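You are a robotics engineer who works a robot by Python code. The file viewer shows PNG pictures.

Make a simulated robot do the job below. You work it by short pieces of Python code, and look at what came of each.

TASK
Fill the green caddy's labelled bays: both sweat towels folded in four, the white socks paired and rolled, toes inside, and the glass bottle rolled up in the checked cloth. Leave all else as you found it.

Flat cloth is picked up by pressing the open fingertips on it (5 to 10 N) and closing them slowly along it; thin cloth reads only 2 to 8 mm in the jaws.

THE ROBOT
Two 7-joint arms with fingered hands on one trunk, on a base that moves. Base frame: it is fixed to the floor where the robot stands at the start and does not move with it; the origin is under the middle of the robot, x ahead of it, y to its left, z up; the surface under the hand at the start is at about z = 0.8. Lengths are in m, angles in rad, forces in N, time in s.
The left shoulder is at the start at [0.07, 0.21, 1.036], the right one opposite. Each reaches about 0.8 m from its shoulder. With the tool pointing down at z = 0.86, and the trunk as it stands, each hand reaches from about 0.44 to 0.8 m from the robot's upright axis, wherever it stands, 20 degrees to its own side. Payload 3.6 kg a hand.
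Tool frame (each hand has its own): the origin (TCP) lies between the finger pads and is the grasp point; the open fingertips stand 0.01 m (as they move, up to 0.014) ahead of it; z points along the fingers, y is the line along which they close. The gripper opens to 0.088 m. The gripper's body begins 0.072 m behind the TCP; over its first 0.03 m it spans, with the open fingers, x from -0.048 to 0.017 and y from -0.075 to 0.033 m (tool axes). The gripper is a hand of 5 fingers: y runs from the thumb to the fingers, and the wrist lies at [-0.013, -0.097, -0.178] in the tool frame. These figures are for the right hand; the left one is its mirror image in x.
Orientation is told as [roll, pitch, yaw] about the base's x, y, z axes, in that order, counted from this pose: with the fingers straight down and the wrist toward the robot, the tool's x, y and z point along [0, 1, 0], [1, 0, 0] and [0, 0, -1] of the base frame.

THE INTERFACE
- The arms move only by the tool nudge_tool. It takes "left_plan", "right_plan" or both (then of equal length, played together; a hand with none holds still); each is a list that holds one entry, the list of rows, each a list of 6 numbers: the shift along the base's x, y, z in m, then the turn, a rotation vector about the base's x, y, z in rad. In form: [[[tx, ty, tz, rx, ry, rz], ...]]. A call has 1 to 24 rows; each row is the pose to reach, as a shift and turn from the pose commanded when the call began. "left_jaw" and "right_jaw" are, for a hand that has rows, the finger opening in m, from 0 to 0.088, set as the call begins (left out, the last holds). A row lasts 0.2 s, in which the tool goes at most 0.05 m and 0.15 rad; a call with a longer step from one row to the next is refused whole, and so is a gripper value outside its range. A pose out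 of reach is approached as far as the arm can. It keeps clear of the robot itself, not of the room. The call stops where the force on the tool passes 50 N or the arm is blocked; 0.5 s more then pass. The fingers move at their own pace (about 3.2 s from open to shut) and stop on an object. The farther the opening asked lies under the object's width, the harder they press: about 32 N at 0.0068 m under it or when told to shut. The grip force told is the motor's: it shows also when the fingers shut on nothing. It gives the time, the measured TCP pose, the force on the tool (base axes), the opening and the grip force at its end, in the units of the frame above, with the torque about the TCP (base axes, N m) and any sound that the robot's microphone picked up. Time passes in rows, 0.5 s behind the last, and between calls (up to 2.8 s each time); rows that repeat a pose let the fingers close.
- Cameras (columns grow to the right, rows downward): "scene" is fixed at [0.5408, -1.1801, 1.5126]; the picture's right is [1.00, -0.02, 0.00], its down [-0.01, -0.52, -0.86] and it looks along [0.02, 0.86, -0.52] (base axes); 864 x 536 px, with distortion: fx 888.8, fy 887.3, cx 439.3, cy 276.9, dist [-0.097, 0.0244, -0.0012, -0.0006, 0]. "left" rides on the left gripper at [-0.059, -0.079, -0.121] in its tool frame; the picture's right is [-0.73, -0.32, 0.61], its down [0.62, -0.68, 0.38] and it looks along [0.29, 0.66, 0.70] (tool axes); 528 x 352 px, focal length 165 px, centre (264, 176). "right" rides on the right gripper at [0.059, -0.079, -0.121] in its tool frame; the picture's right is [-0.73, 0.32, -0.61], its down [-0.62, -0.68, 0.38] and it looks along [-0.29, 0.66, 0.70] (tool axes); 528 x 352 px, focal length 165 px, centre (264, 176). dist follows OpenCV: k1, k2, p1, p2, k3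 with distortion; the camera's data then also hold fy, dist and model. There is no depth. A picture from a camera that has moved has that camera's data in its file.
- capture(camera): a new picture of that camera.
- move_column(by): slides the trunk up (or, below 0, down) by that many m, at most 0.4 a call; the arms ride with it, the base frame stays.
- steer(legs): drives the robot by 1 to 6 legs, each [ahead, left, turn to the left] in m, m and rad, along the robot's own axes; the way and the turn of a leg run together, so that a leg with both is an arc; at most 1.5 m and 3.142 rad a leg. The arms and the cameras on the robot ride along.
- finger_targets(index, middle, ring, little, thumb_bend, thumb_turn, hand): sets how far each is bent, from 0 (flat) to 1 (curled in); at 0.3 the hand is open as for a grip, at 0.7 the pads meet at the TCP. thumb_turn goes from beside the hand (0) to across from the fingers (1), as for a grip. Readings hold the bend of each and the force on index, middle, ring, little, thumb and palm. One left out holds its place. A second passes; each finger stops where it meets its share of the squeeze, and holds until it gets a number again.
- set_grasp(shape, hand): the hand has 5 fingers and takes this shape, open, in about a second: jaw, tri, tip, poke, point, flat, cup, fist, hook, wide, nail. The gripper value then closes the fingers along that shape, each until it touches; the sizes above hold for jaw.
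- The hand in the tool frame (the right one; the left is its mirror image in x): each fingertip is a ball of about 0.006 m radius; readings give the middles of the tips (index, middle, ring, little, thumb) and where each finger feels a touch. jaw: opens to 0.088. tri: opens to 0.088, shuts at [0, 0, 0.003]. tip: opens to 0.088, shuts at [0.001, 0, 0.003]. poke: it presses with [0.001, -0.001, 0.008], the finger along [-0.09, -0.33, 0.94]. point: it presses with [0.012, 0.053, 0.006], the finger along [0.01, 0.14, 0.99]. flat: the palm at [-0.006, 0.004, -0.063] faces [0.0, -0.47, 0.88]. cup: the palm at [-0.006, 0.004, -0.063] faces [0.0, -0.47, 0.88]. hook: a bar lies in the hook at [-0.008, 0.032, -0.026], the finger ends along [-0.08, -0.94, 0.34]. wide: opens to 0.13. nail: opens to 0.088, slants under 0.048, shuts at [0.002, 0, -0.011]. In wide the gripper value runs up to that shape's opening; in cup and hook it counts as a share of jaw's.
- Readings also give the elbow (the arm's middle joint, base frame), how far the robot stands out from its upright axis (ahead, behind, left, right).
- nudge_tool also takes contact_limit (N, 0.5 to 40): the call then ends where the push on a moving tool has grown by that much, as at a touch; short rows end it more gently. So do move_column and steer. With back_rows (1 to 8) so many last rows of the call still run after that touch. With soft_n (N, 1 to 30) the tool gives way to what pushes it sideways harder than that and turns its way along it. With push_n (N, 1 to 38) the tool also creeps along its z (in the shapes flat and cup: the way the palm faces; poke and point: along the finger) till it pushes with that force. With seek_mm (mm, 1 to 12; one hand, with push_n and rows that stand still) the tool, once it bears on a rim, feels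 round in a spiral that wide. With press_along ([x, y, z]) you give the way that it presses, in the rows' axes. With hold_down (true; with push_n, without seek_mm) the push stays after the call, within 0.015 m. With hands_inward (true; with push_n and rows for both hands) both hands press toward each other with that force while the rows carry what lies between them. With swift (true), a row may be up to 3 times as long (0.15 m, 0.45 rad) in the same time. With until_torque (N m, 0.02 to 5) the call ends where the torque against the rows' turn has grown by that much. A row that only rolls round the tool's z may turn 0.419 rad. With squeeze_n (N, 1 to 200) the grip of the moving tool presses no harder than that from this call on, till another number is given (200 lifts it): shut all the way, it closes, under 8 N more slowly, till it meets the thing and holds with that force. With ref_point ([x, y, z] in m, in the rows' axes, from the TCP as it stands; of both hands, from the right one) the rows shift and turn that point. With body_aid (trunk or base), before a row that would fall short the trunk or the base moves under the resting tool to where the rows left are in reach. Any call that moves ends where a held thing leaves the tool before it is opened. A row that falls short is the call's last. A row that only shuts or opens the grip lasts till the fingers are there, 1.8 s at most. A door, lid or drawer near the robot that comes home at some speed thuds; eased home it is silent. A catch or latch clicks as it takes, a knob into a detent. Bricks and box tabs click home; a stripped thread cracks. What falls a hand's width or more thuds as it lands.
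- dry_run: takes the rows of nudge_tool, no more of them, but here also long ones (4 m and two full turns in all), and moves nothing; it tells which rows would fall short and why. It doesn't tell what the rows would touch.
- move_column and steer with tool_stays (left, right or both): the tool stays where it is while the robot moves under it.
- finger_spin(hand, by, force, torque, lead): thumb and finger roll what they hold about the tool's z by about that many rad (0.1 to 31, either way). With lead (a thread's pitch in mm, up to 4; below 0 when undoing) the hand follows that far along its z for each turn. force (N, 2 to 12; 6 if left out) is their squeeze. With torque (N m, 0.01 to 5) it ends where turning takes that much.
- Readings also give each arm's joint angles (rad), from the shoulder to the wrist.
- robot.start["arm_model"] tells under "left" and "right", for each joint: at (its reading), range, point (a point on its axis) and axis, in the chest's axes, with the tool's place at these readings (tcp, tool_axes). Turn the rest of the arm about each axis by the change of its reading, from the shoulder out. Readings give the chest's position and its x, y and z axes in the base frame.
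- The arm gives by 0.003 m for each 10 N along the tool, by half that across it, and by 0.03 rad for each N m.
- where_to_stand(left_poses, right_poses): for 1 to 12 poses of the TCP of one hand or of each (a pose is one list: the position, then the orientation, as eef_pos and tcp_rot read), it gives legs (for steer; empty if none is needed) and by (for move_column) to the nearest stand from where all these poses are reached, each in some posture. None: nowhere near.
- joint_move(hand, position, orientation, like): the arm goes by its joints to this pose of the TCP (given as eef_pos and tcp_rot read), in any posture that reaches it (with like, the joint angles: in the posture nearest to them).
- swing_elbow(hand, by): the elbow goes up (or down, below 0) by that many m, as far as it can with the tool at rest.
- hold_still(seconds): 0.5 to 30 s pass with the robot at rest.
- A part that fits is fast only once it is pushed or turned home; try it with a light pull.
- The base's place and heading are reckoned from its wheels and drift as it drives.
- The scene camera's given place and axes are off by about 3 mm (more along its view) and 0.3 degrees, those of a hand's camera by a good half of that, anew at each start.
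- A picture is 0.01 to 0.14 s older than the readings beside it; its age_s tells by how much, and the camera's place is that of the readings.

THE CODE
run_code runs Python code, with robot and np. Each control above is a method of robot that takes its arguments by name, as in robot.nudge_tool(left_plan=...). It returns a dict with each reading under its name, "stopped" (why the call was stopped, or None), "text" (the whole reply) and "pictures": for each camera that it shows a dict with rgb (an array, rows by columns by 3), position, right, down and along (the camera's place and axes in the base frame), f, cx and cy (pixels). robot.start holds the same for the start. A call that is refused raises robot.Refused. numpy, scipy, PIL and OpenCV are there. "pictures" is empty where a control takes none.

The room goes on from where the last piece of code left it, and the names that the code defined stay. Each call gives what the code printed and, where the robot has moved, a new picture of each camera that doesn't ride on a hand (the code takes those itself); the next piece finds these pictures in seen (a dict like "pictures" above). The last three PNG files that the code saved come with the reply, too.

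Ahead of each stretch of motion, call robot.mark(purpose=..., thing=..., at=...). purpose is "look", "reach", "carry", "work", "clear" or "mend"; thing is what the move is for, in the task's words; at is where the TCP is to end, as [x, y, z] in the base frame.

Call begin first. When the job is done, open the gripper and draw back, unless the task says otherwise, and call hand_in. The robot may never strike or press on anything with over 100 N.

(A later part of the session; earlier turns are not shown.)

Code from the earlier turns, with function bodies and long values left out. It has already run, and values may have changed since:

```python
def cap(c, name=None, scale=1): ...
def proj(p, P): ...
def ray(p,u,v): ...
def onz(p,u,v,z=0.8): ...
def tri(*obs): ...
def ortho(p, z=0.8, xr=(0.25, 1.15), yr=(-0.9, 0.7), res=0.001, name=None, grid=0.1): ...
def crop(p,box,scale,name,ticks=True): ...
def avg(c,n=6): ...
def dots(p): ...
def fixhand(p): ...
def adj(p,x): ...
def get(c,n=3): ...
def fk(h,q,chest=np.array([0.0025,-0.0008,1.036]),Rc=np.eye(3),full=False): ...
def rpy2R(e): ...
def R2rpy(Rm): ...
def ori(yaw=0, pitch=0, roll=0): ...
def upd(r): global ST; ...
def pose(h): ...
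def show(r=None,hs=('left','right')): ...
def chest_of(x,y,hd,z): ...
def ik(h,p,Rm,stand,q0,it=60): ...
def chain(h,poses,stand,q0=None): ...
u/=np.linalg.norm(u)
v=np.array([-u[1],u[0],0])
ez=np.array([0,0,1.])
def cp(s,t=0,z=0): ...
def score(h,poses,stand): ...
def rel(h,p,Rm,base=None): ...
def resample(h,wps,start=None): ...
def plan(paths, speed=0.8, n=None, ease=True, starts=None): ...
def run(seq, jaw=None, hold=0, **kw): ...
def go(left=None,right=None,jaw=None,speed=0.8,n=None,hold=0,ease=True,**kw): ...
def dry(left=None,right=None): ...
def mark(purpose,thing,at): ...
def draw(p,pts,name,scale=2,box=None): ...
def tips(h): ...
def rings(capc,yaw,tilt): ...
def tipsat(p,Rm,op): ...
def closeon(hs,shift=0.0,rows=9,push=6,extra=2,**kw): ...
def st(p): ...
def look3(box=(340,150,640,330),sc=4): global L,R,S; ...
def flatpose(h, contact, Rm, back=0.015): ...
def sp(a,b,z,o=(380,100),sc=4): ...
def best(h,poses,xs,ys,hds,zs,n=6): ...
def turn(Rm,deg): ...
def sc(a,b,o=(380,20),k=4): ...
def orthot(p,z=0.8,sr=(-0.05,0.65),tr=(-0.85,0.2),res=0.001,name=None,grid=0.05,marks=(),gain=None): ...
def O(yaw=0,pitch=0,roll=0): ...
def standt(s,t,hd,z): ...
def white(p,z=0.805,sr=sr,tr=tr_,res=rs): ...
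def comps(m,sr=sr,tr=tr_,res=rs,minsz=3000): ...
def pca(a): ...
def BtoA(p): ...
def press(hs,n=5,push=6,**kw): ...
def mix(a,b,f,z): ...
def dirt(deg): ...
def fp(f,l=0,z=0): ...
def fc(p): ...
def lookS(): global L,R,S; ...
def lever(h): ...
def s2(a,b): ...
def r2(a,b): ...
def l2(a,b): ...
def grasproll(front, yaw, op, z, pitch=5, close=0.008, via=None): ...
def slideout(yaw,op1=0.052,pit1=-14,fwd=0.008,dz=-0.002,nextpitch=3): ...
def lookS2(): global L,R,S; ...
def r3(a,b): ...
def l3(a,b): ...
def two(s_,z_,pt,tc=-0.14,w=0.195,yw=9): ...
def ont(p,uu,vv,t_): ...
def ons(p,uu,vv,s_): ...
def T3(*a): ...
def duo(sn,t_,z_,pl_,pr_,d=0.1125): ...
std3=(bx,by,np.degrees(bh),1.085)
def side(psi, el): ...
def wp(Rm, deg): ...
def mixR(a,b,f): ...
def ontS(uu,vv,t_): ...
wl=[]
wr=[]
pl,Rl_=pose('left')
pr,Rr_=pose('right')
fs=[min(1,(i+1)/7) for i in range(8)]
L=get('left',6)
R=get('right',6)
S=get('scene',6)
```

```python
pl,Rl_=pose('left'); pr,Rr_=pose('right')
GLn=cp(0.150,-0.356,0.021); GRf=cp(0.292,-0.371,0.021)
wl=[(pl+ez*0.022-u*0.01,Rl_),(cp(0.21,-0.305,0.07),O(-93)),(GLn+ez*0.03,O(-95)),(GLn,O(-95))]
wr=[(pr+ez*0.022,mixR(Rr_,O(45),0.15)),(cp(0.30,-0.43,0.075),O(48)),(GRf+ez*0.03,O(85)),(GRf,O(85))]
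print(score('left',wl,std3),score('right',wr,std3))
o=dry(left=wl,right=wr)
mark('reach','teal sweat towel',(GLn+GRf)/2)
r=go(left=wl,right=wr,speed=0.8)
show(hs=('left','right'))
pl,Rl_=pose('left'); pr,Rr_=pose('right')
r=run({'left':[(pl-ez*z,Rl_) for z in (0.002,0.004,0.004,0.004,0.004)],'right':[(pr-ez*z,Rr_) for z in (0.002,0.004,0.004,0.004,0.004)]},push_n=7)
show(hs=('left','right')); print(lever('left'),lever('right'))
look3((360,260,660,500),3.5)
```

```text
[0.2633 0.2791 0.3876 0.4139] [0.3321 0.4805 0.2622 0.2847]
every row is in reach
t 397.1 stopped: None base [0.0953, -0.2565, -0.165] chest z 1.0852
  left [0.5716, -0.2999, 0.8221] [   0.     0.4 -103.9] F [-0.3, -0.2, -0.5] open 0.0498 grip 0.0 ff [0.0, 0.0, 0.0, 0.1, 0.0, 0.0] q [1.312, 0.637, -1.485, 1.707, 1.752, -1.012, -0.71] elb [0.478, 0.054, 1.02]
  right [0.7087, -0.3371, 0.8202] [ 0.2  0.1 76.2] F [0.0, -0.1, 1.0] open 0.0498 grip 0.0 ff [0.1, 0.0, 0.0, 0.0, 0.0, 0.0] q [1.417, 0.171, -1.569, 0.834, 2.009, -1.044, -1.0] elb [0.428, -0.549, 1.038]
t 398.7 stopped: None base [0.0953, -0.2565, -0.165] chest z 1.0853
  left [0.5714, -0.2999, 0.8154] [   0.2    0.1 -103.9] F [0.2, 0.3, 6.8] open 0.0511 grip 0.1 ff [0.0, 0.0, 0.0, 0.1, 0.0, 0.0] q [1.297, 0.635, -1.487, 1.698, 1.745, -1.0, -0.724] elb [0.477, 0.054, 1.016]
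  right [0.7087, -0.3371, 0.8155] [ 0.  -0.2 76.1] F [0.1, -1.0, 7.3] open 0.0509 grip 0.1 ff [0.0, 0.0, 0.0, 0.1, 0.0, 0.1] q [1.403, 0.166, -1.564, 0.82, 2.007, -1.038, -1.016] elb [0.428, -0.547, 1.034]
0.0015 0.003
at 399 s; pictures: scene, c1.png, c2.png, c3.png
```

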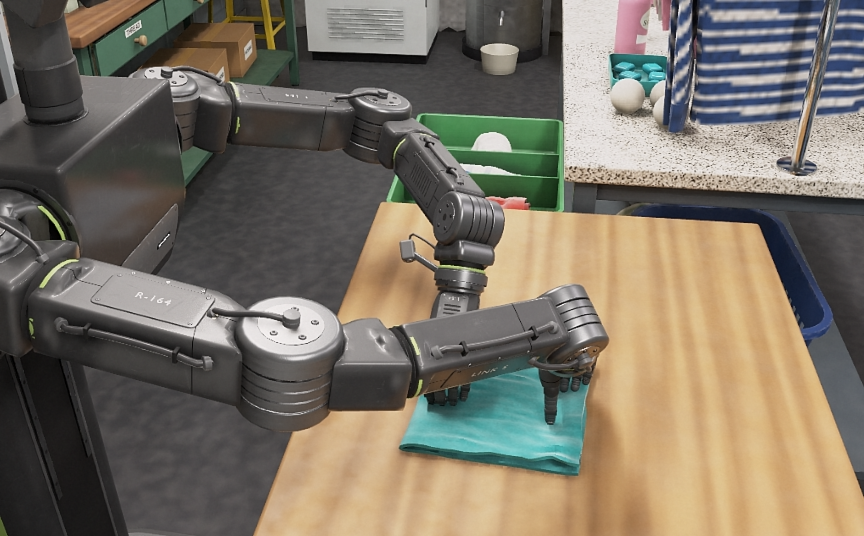

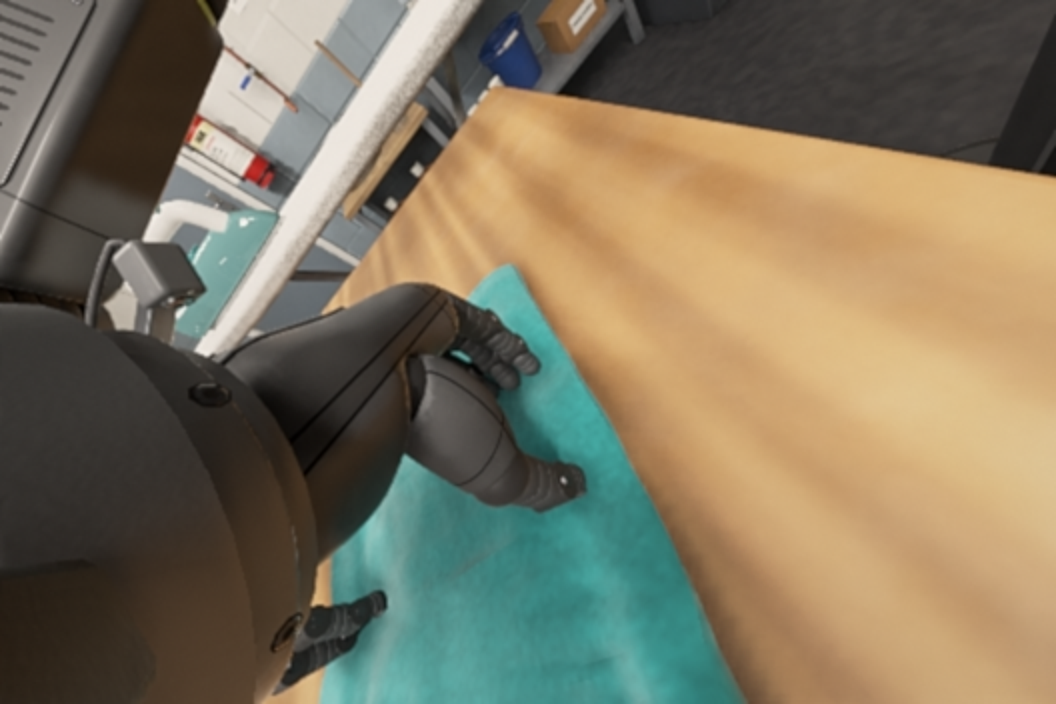

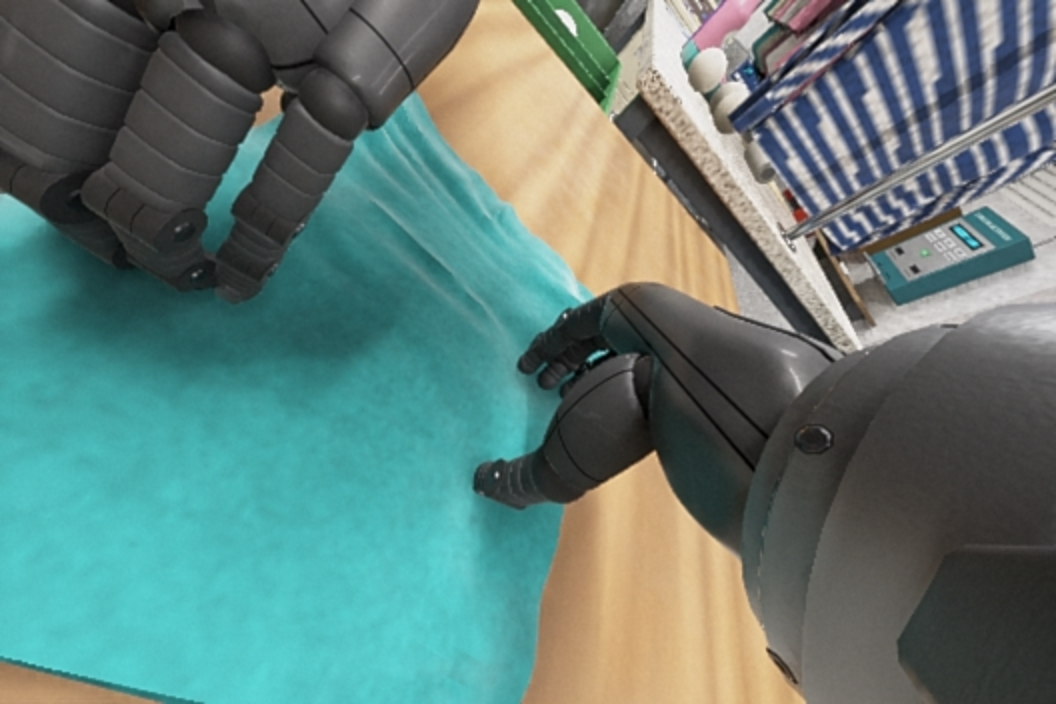

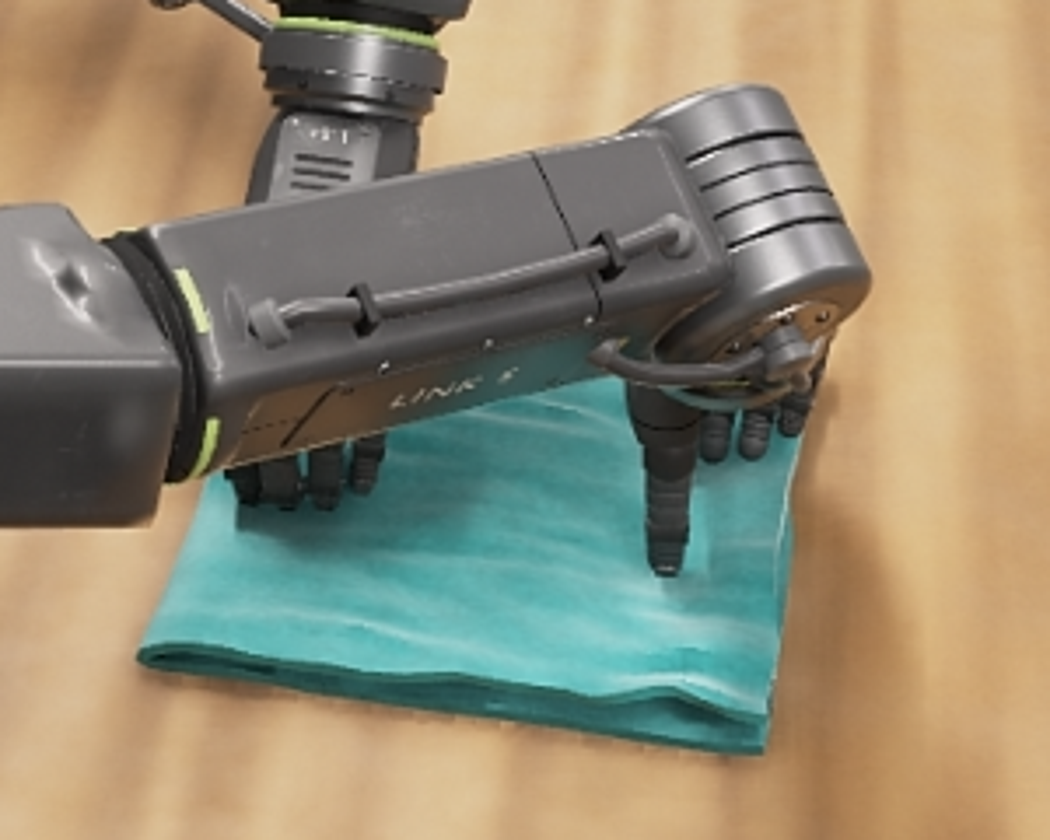

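```python
r=closeon(['left','right'],shift=0,rows=9,extra=1,push=7,squeeze_n=20)
show(hs=('left','right'))
look3((360,260,660,500),3.5)
```

```text
t 403.2 stopped: None base [0.0953, -0.2565, -0.165] chest z 1.0853
  left [0.5719, -0.3, 0.8151] [   0.3    0.3 -104. ] F [1.7, -0.1, 6.9] open 0.0 grip 19.8 ff [0.0, 0.0, 0.1, 0.0, 0.0, 0.1] q [1.295, 0.632, -1.485, 1.695, 1.744, -1.005, -0.726] elb [0.478, 0.053, 1.016]
  right [0.7087, -0.3371, 0.8157] [ 0.   0.  76.1] F [-0.3, -0.6, 6.5] open 0.0 grip 20.2 ff [0.0, 0.0, 0.1, 0.0, 0.0, 0.0] q [1.405, 0.164, -1.564, 0.817, 2.004, -1.042, -1.012] elb [0.428, -0.547, 1.035]
at 403 s; pictures: scene, c1.png, c2.png, c3.png
```

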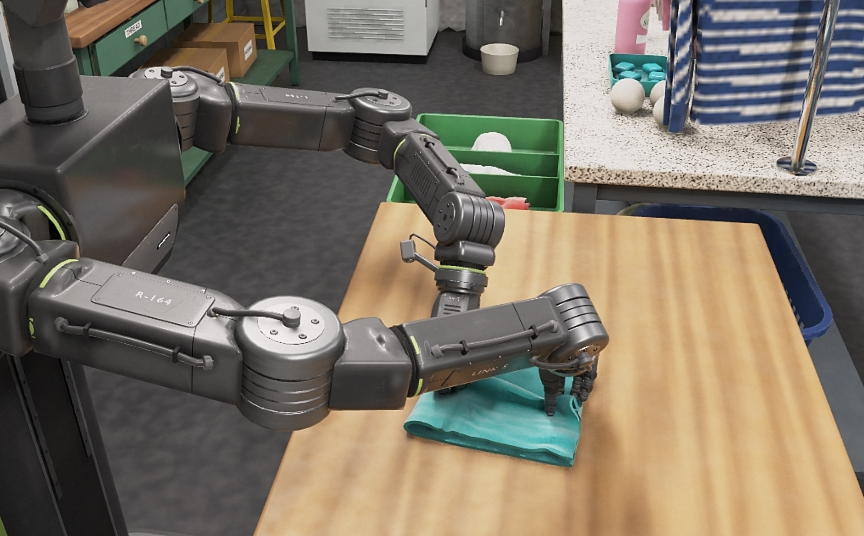

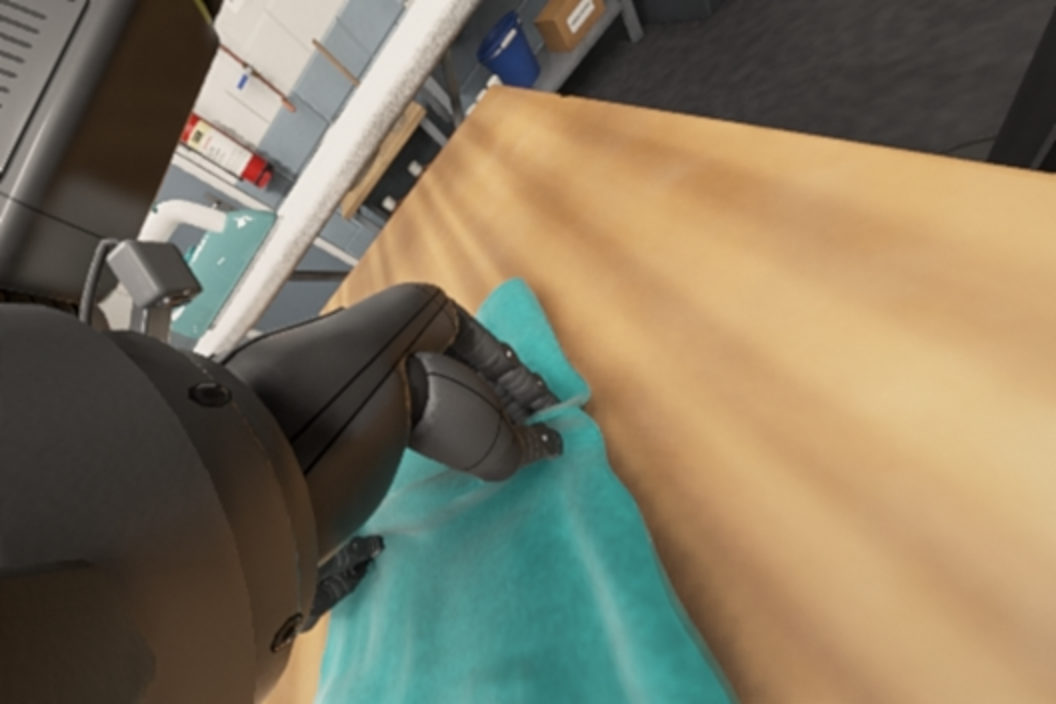

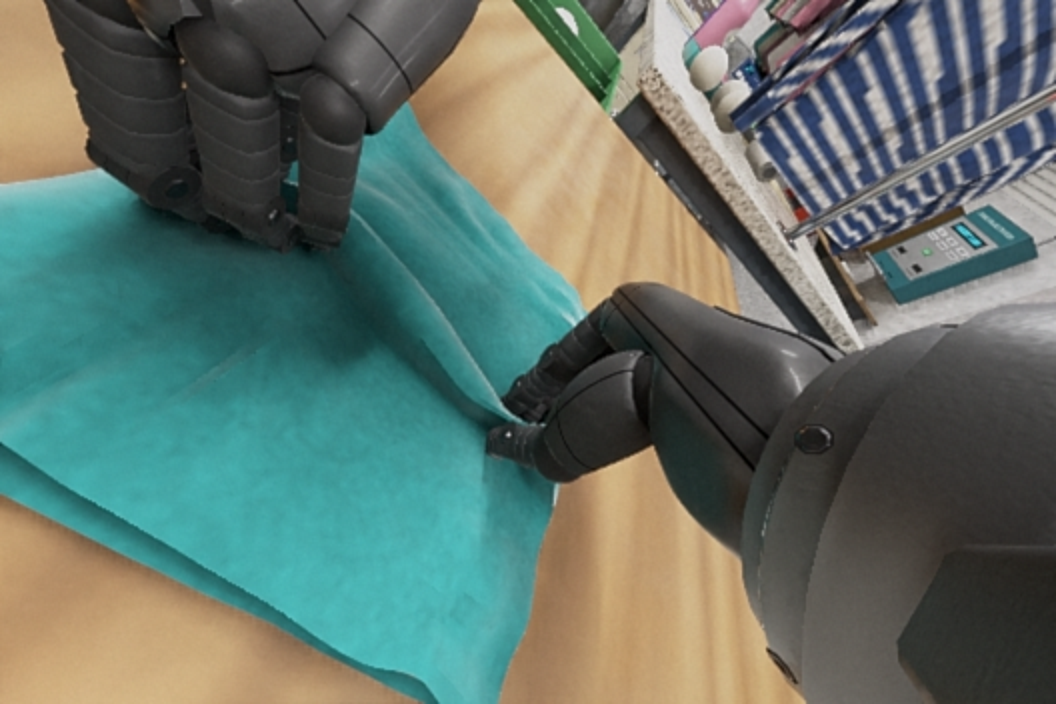

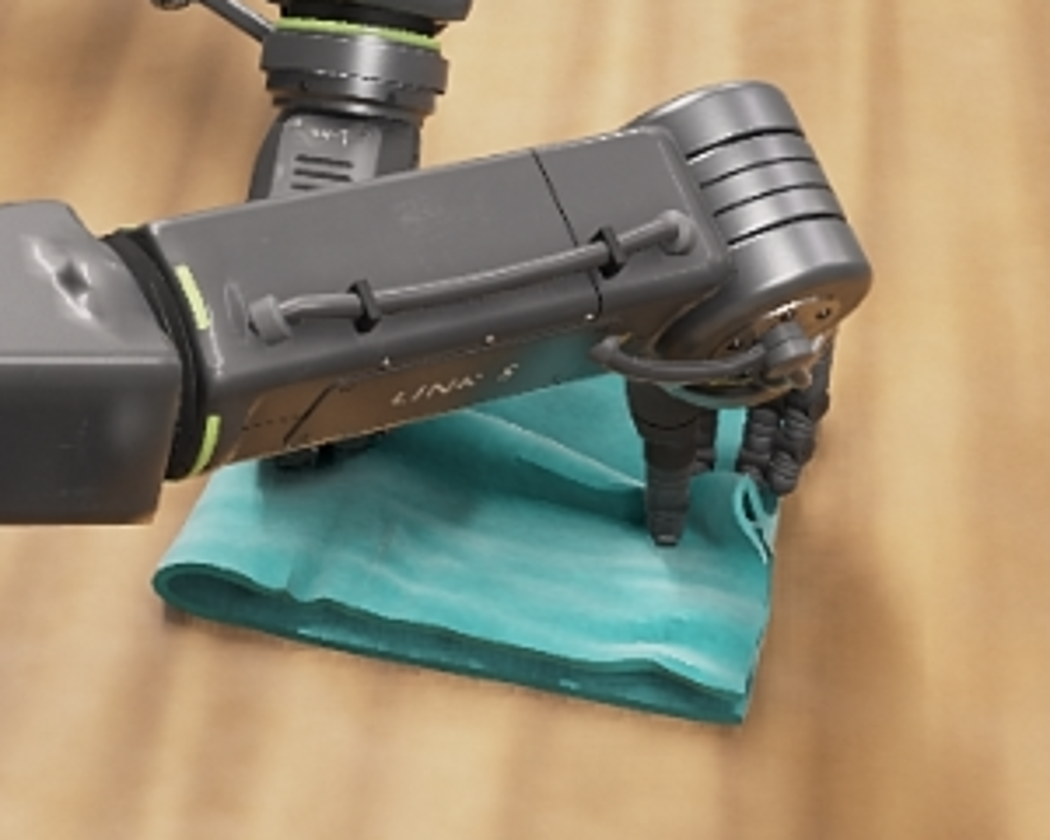

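```python
mark('work','teal sweat towel',cp(0.2,-0.355,0.15))
D=0.1415
wl=[(cp(0.15,-0.356,0.06),O(-95)),(cp(0.125,-0.355,0.15),O(-91))]
wr=[(cp(0.291,-0.371,0.06),O(85)),(cp(0.125+D,-0.357,0.15),O(89))]
print(score('left',wl,std3),score('right',wr,std3))
r=go(left=wl,right=wr,speed=0.45)
show(hs=('left','right'))
look3((380,200,640,440),4)
```

```text
[0.3796 0.3431] [0.2573 0.1854]
t 405.4 stopped: None base [0.0953, -0.2565, -0.165] chest z 1.0844
  left [0.5454, -0.2951, 0.9467] [  -0.4   -0.4 -100.3] F [1.0, -1.1, -1.4] open 0.0 grip 20.1 ff [0.1, 0.0, 0.0, 0.0, 0.1, 0.0] q [1.52, 0.703, -1.377, 1.881, 1.857, -1.14, -0.449] elb [0.478, 0.072, 1.077]
  right [0.6853, -0.3194, 0.9474] [ 0.1  0.1 80.1] F [-1.0, 0.3, -0.5] open 0.0 grip 20.5 ff [0.1, 0.0, 0.1, 0.0, 0.0, 0.0] q [1.625, 0.227, -1.515, 1.026, 2.04, -1.194, -0.829] elb [0.427, -0.566, 1.102]
at 406 s; pictures: scene, c1.png, c2.png, c3.png
```

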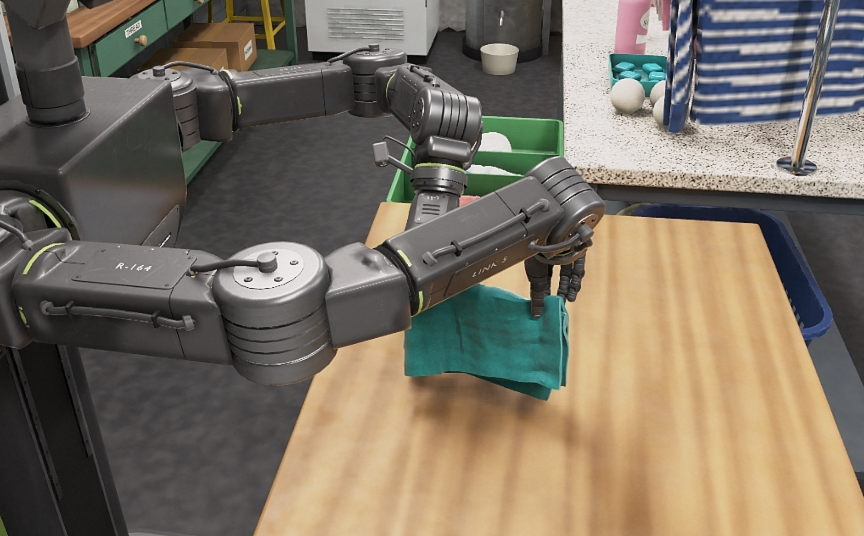

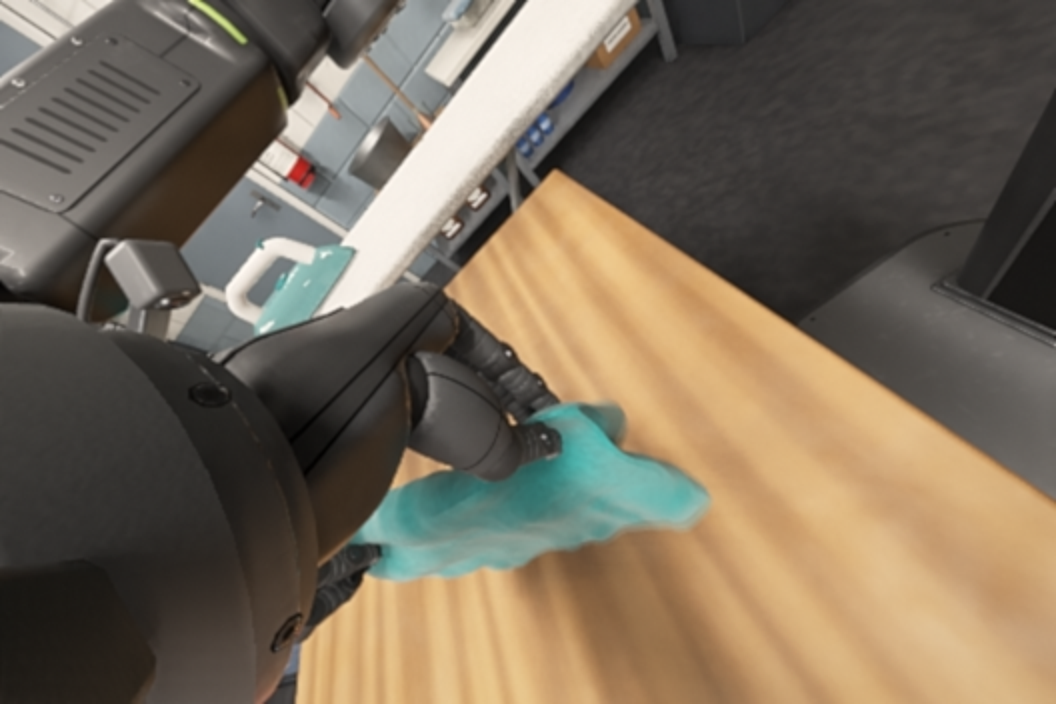

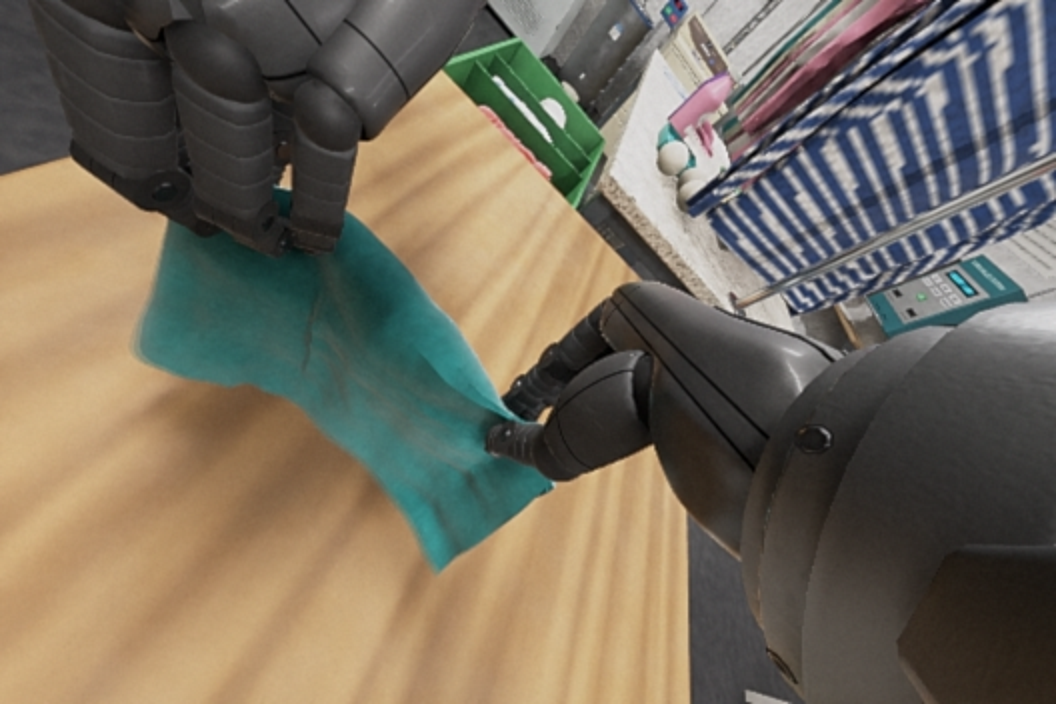

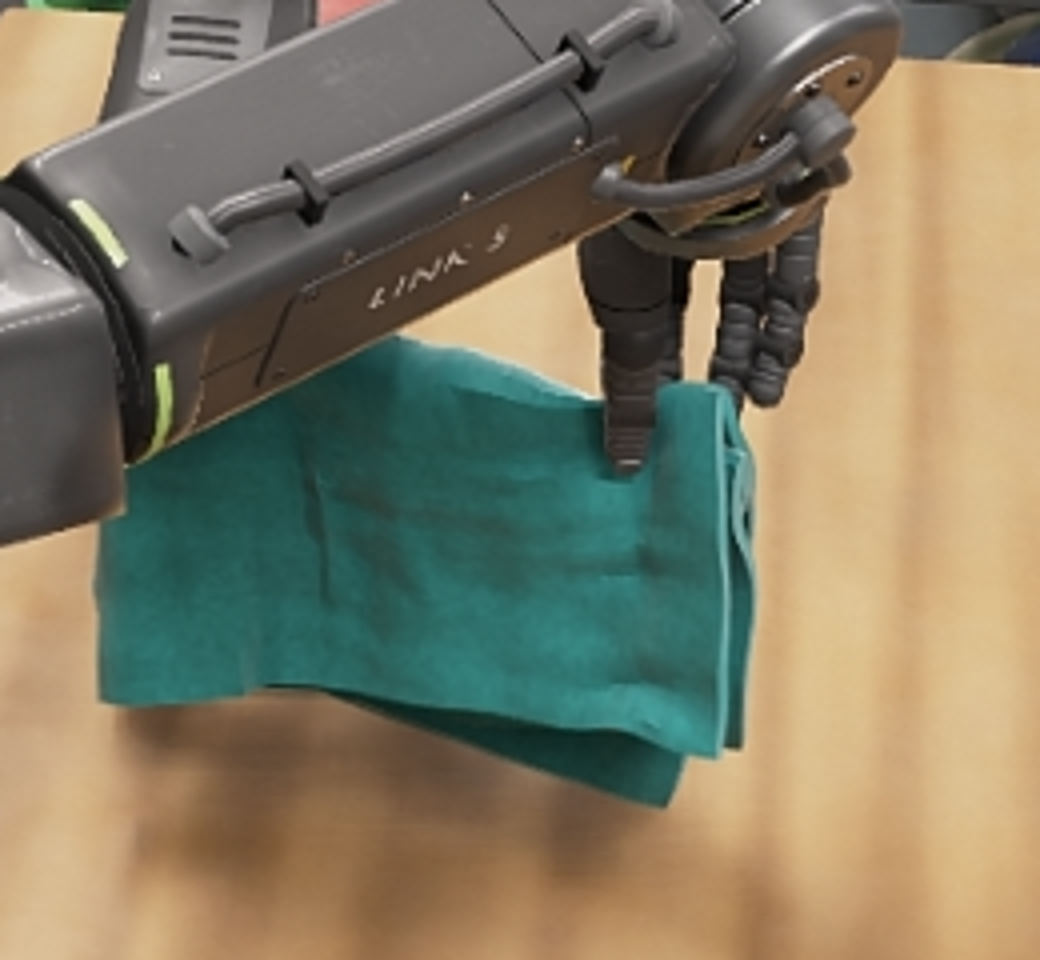

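```python
show()
look3()
```

```text
t 405.4 stopped: None base [0.0953, -0.2565, -0.165] chest z 1.0844
  left [0.5454, -0.2951, 0.9467] [  -0.4   -0.4 -100.3] F [1.0, -1.1, -1.4] open 0.0 grip 20.1 ff [0.1, 0.0, 0.0, 0.0, 0.1, 0.0] q [1.52, 0.703, -1.377, 1.881, 1.857, -1.14, -0.449] elb [0.478, 0.072, 1.077]
  right [0.6853, -0.3194, 0.9474] [ 0.1  0.1 80.1] F [-1.0, 0.3, -0.5] open 0.0 grip 20.5 ff [0.1, 0.0, 0.1, 0.0, 0.0, 0.0] q [1.625, 0.227, -1.515, 1.026, 2.04, -1.194, -0.829] elb [0.427, -0.566, 1.102]
at 408 s; pictures: c1.png, c2.png, c3.png
```

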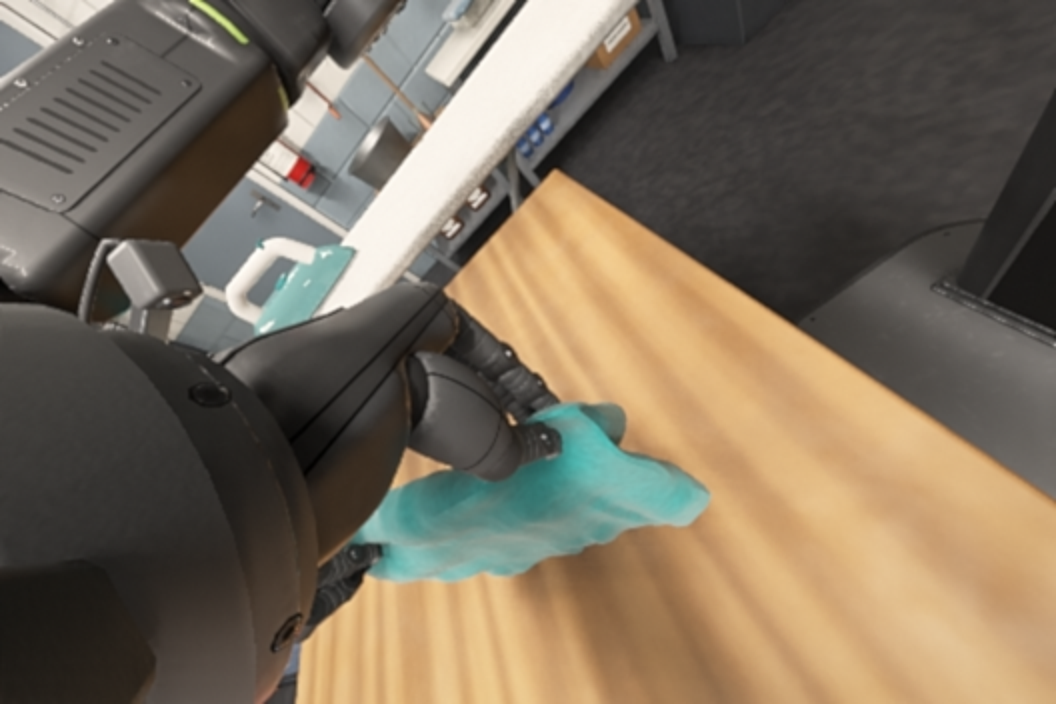

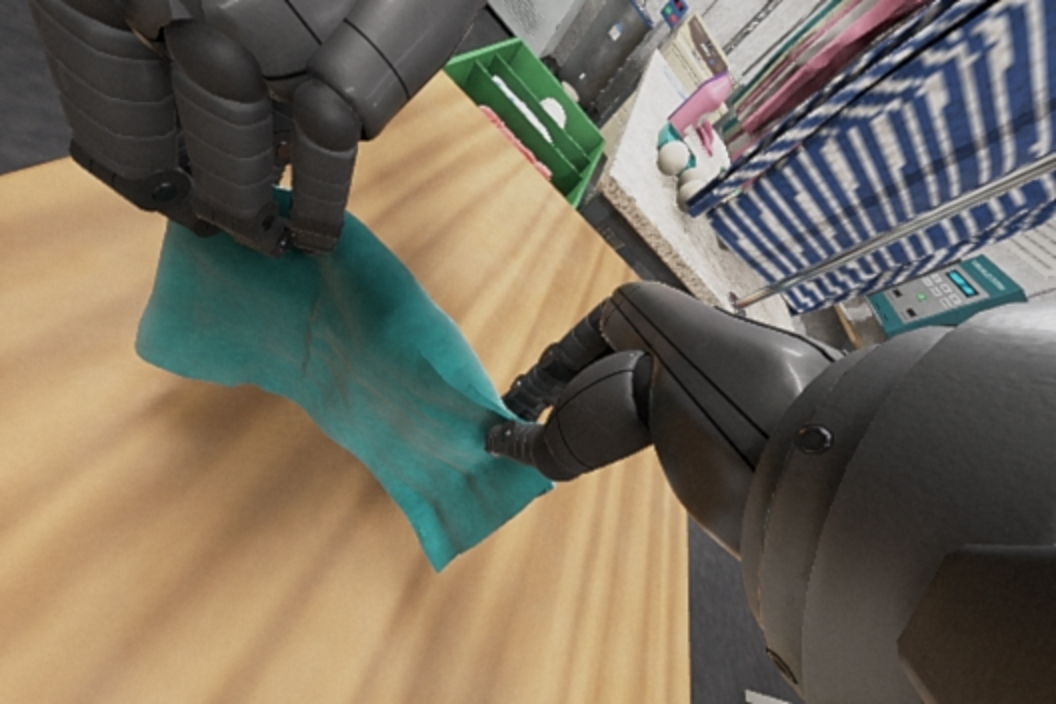

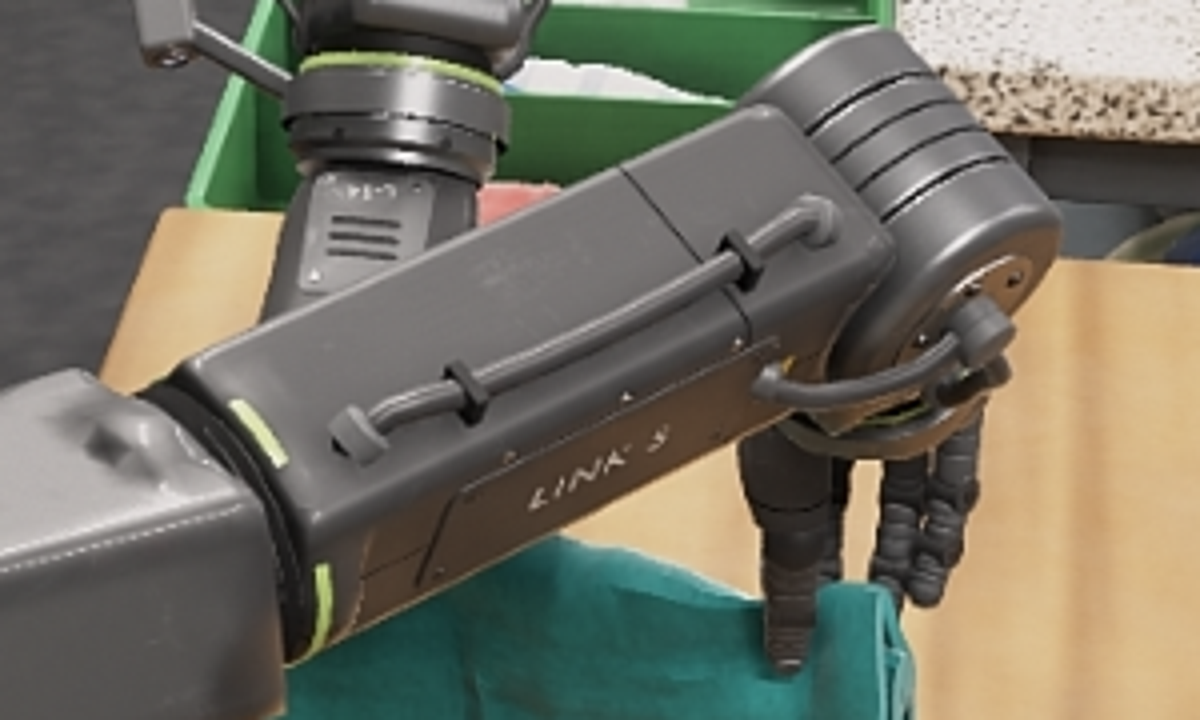

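```python
S=get('scene',6)
draw(S,[],'c3.png',7,(400,260,610,400))
draw(S,[],'c2.png',1.5,(0,0,864,536))
```

```text
at 408 s; pictures: c3.png, c2.png
```

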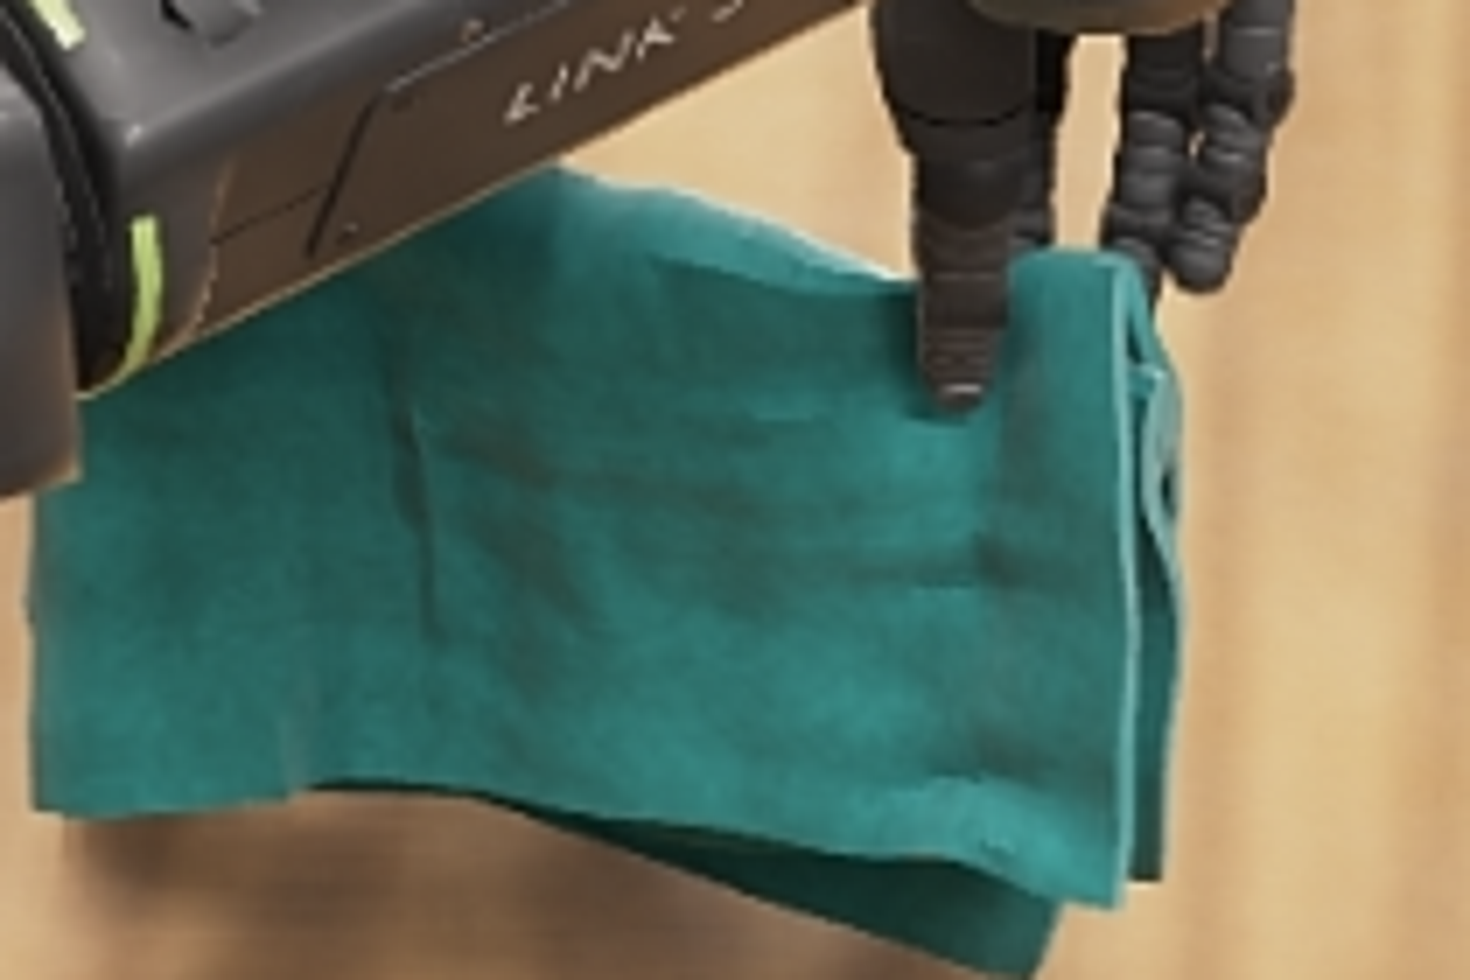

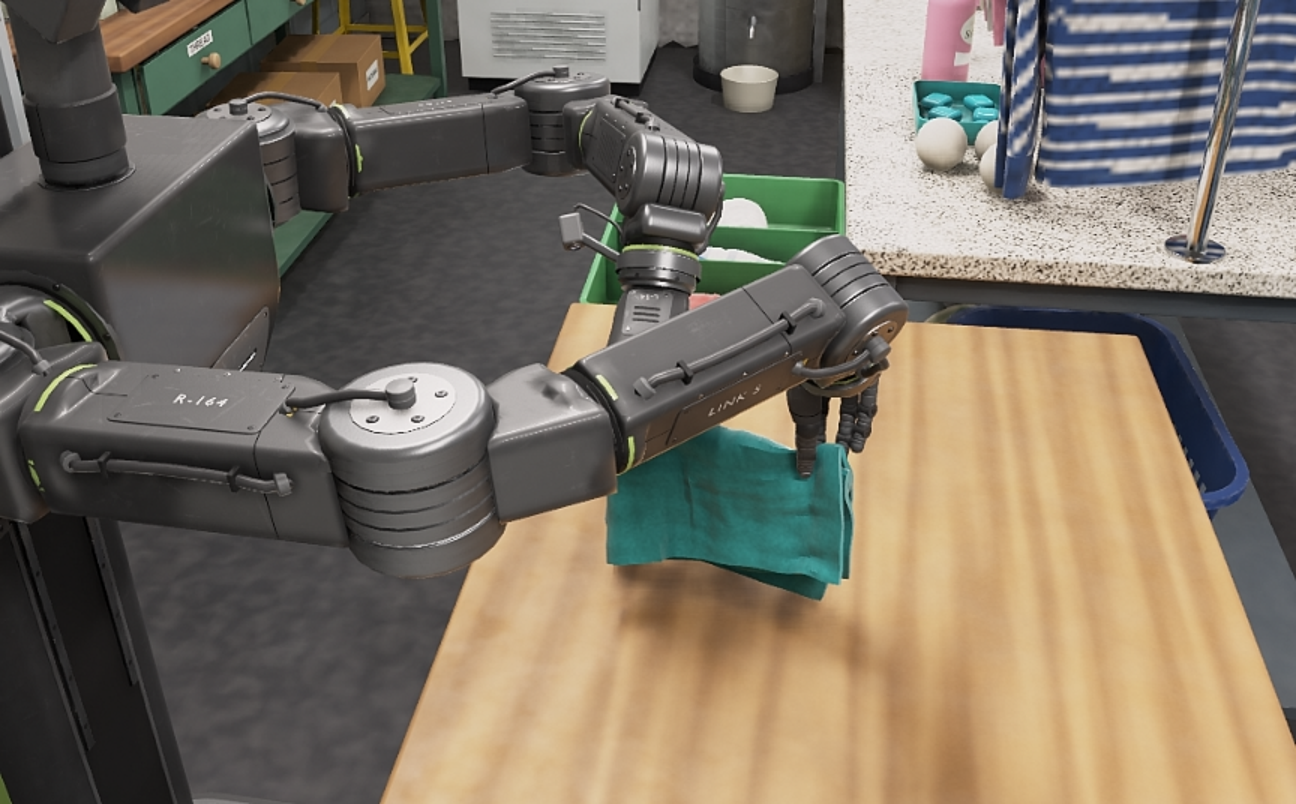

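```python
D=0.1415
def path_for(t0): return [(0.06,t0+0.012,0.14,25,-18),(0.055,0.145,0.095,36,-22),(0.055,0.19,0.06,36,-22),(0.055,0.235,0.04,33,-20),(0.055,0.28,0.025,22,-16),(0.055,0.29,-0.028,4,-5)]
for rs in (-0.326,-0.345):
  for rt in (0.03,0.06,0.09):
    for cz in (1.085,1.03,0.98):
        P=[duo(*w,d=D) for w in path_for(rt+0.031)]
        sd=standt(rs,rt,-0.4,cz)
        print(rs,rt,cz,score('left',[p[0] for p in P],sd).round(2),score('right',[p[1] for p in P],sd).round(2))
print(std3)
```

```text
-0.326 0.03 1.085 [0.33 0.41 0.45 0.33 0.4  0.48] [ 0.17  0.15  0.1  -1.55 -2.85 -2.52]
-0.326 0.03 1.03 [0.33 0.36 0.35 0.24 0.35 0.39] [ 0.1   0.09  0.07 -1.27 -2.69 -1.86]
-0.326 0.03 0.98 [0.36 0.35 0.29 0.41 0.28 0.29] [ 0.03  0.02 -0.06 -1.67 -2.76 -1.79]
-0.326 0.06 1.085 [0.33 0.39 0.48 0.44 0.47 0.52] [ 0.17  0.17  0.17  0.05 -1.82 -0.88]
-0.326 0.06 1.03 [0.33 0.34 0.41 0.34 0.42 0.43] [ 0.1   0.11  0.12  0.06 -1.43 -0.19]
-0.326 0.06 0.98 [0.36 0.32 0.37 0.29 0.35 0.33] [ 0.03  0.04  0.05  0.04 -1.59  0.03]
-0.326 0.09 1.085 [0.33 0.37 0.45 0.51 0.51 0.48] [0.17 0.19 0.19 0.19 0.03 0.12]
-0.326 0.09 1.03 [0.33 0.32 0.38 0.43 0.45 0.41] [0.1  0.13 0.14 0.15 0.05 0.17]
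-0.326 0.09 0.98 [0.36 0.31 0.34 0.39 0.42 0.37] [0.03 0.06 0.08 0.09 0.04 0.18]
-0.345 0.03 1.085 [0.4  0.49 0.39 0.34 0.35 0.44] [ 0.14  0.11 -0.26 -2.47 -2.7  -2.07]
-0.345 0.03 1.03 [0.41 0.44 0.41 0.31 0.31 0.36] [ 0.07  0.04 -0.29 -2.38 -2.52 -1.27]
-0.345 0.03 0.98 [0.44 0.42 0.37 0.26 0.25 0.27] [-0.09 -0.2  -0.88 -1.63 -2.39 -2.56]
-0.345 0.06 1.085 [0.4  0.46 0.45 0.4  0.42 0.48] [ 0.14  0.14  0.13 -0.85 -2.18 -1.61]
-0.345 0.06 1.03 [0.41 0.41 0.46 0.41 0.38 0.4 ] [ 0.07  0.08  0.07 -0.71 -2.42 -1.42]
-0.345 0.06 0.98 [0.44 0.4  0.45 0.36 0.32 0.31] [-0.09 -0.05 -0.07 -0.99 -2.48 -0.98]
-0.345 0.09 1.085 [0.4  0.45 0.51 0.45 0.47 0.52] [ 0.14  0.16  0.16  0.12 -1.09 -0.36]
-0.345 0.09 1.03 [0.41 0.4  0.45 0.47 0.43 0.44] [ 0.07  0.1   0.11  0.1  -0.78  0.08]
-0.345 0.09 0.98 [0.44 0.38 0.42 0.45 0.38 0.35] [-0.09  0.03  0.04  0.03 -0.88  0.11]
(0.0955, -0.2561, np.float64(-9.453803619658583), 1.085)
at 408 s; pictures: none, as the robot has not moved
```

```python
pl,pr=duo(0.062,-0.40,0.15,32,-21,d=D)
sd=standt(-0.326,-0.387,-0.4,1.085)
print(score('left',[pl],sd),score('right',[pr],sd))
print(pl[1][:,2]@v, pr[1][:,2]@v)
dry(left=[pl],right=[pr])
for rt in (0.11,0.125):
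    P=[duo(*w,d=D) for w in [(0.06,rt-0.013,0.15,32,-21)]+path_for(0)[1:]]
    sd=standt(-0.328,rt,-0.4,1.085)
    print(rt,score('left',[p[0] for p in P],sd).round(2),score('right',[p[1] for p in P],sd).round(2))
```

```text
[0.3531] [0.1452]
-0.5299192037560359 -0.3583679086464681
every row is in reach
0.11 [0.35 0.38 0.44 0.49 0.49 0.47] [0.15 0.19 0.2  0.21 0.13 0.21]
0.125 [0.35 0.38 0.43 0.48 0.47 0.46] [0.15 0.2  0.21 0.22 0.2  0.27]
at 408 s; pictures: scene
```

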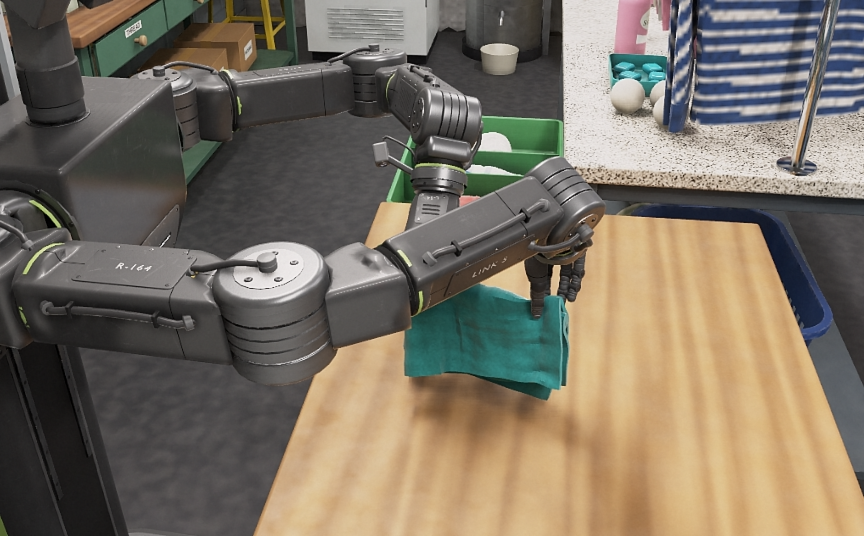

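```python
pl,pr=duo(0.062,-0.415,0.152,32,-21,d=D)
mark('carry','teal sweat towel',cp(0.062,0.09,0.152))
r=go(left=[pl],right=[pr],speed=0.7)
show()
if not r['stopped']:
    r=upd(robot.steer(legs=[[-0.005,0.505,0]]))
    show()
print(st(pose('left')[0]),st(pose('right')[0]))
look3((360,100,620,290),5)
```

```text
t 409.8 stopped: None base [0.0953, -0.2565, -0.165] chest z 1.0854
  left [0.4755, -0.3441, 0.9522] [  0.1 -31.5 -98.9] F [0.8, 0.2, 0.2] open 0.0 grip 19.9 ff [0.1, 0.2, 0.1, 0.1, 0.0, 0.1] q [1.201, 0.834, -1.255, 2.168, 1.855, -0.607, -0.506] elb [0.4459, 0.11, 1.012]
  right [0.6147, -0.3662, 0.9515] [ 0.  20.5 81. ] F [-1.6, 0.8, -0.3] open 0.0 grip 20.0 ff [0.1, 0.0, 0.1, 0.1, 0.0, 0.0] q [1.892, 0.326, -1.841, 1.384, 2.063, -1.232, -0.611] elb [0.404, -0.594, 1.173]
t 413.0 stopped: None base [0.1814, 0.2507, -0.173] chest z 1.0854
  left [0.5534, 0.1586, 0.9525] [  0.1 -31.7 -99.4] F [0.4, -0.3, 0.1] open 0.0 grip 20.2 ff [0.0, 0.0, 0.0, 0.0, 0.0, 0.0] q [1.197, 0.833, -1.253, 2.168, 1.857, -0.606, -0.51] elb [0.528, 0.614, 1.011]
  right [0.6923, 0.1353, 0.9517] [ 0.  20.4 80.5] F [-1.7, 0.3, -0.4] open 0.0 grip 20.0 ff [0.0, 0.0, 0.1, 0.1, 0.0, 0.0] q [1.892, 0.328, -1.84, 1.384, 2.063, -1.234, -0.613] elb [0.48, -0.089, 1.173]
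[0.0614 0.0943 0.1525] [0.2023 0.093  0.1517]
at 414 s; pictures: scene, c1.png, c2.png, c3.png
```

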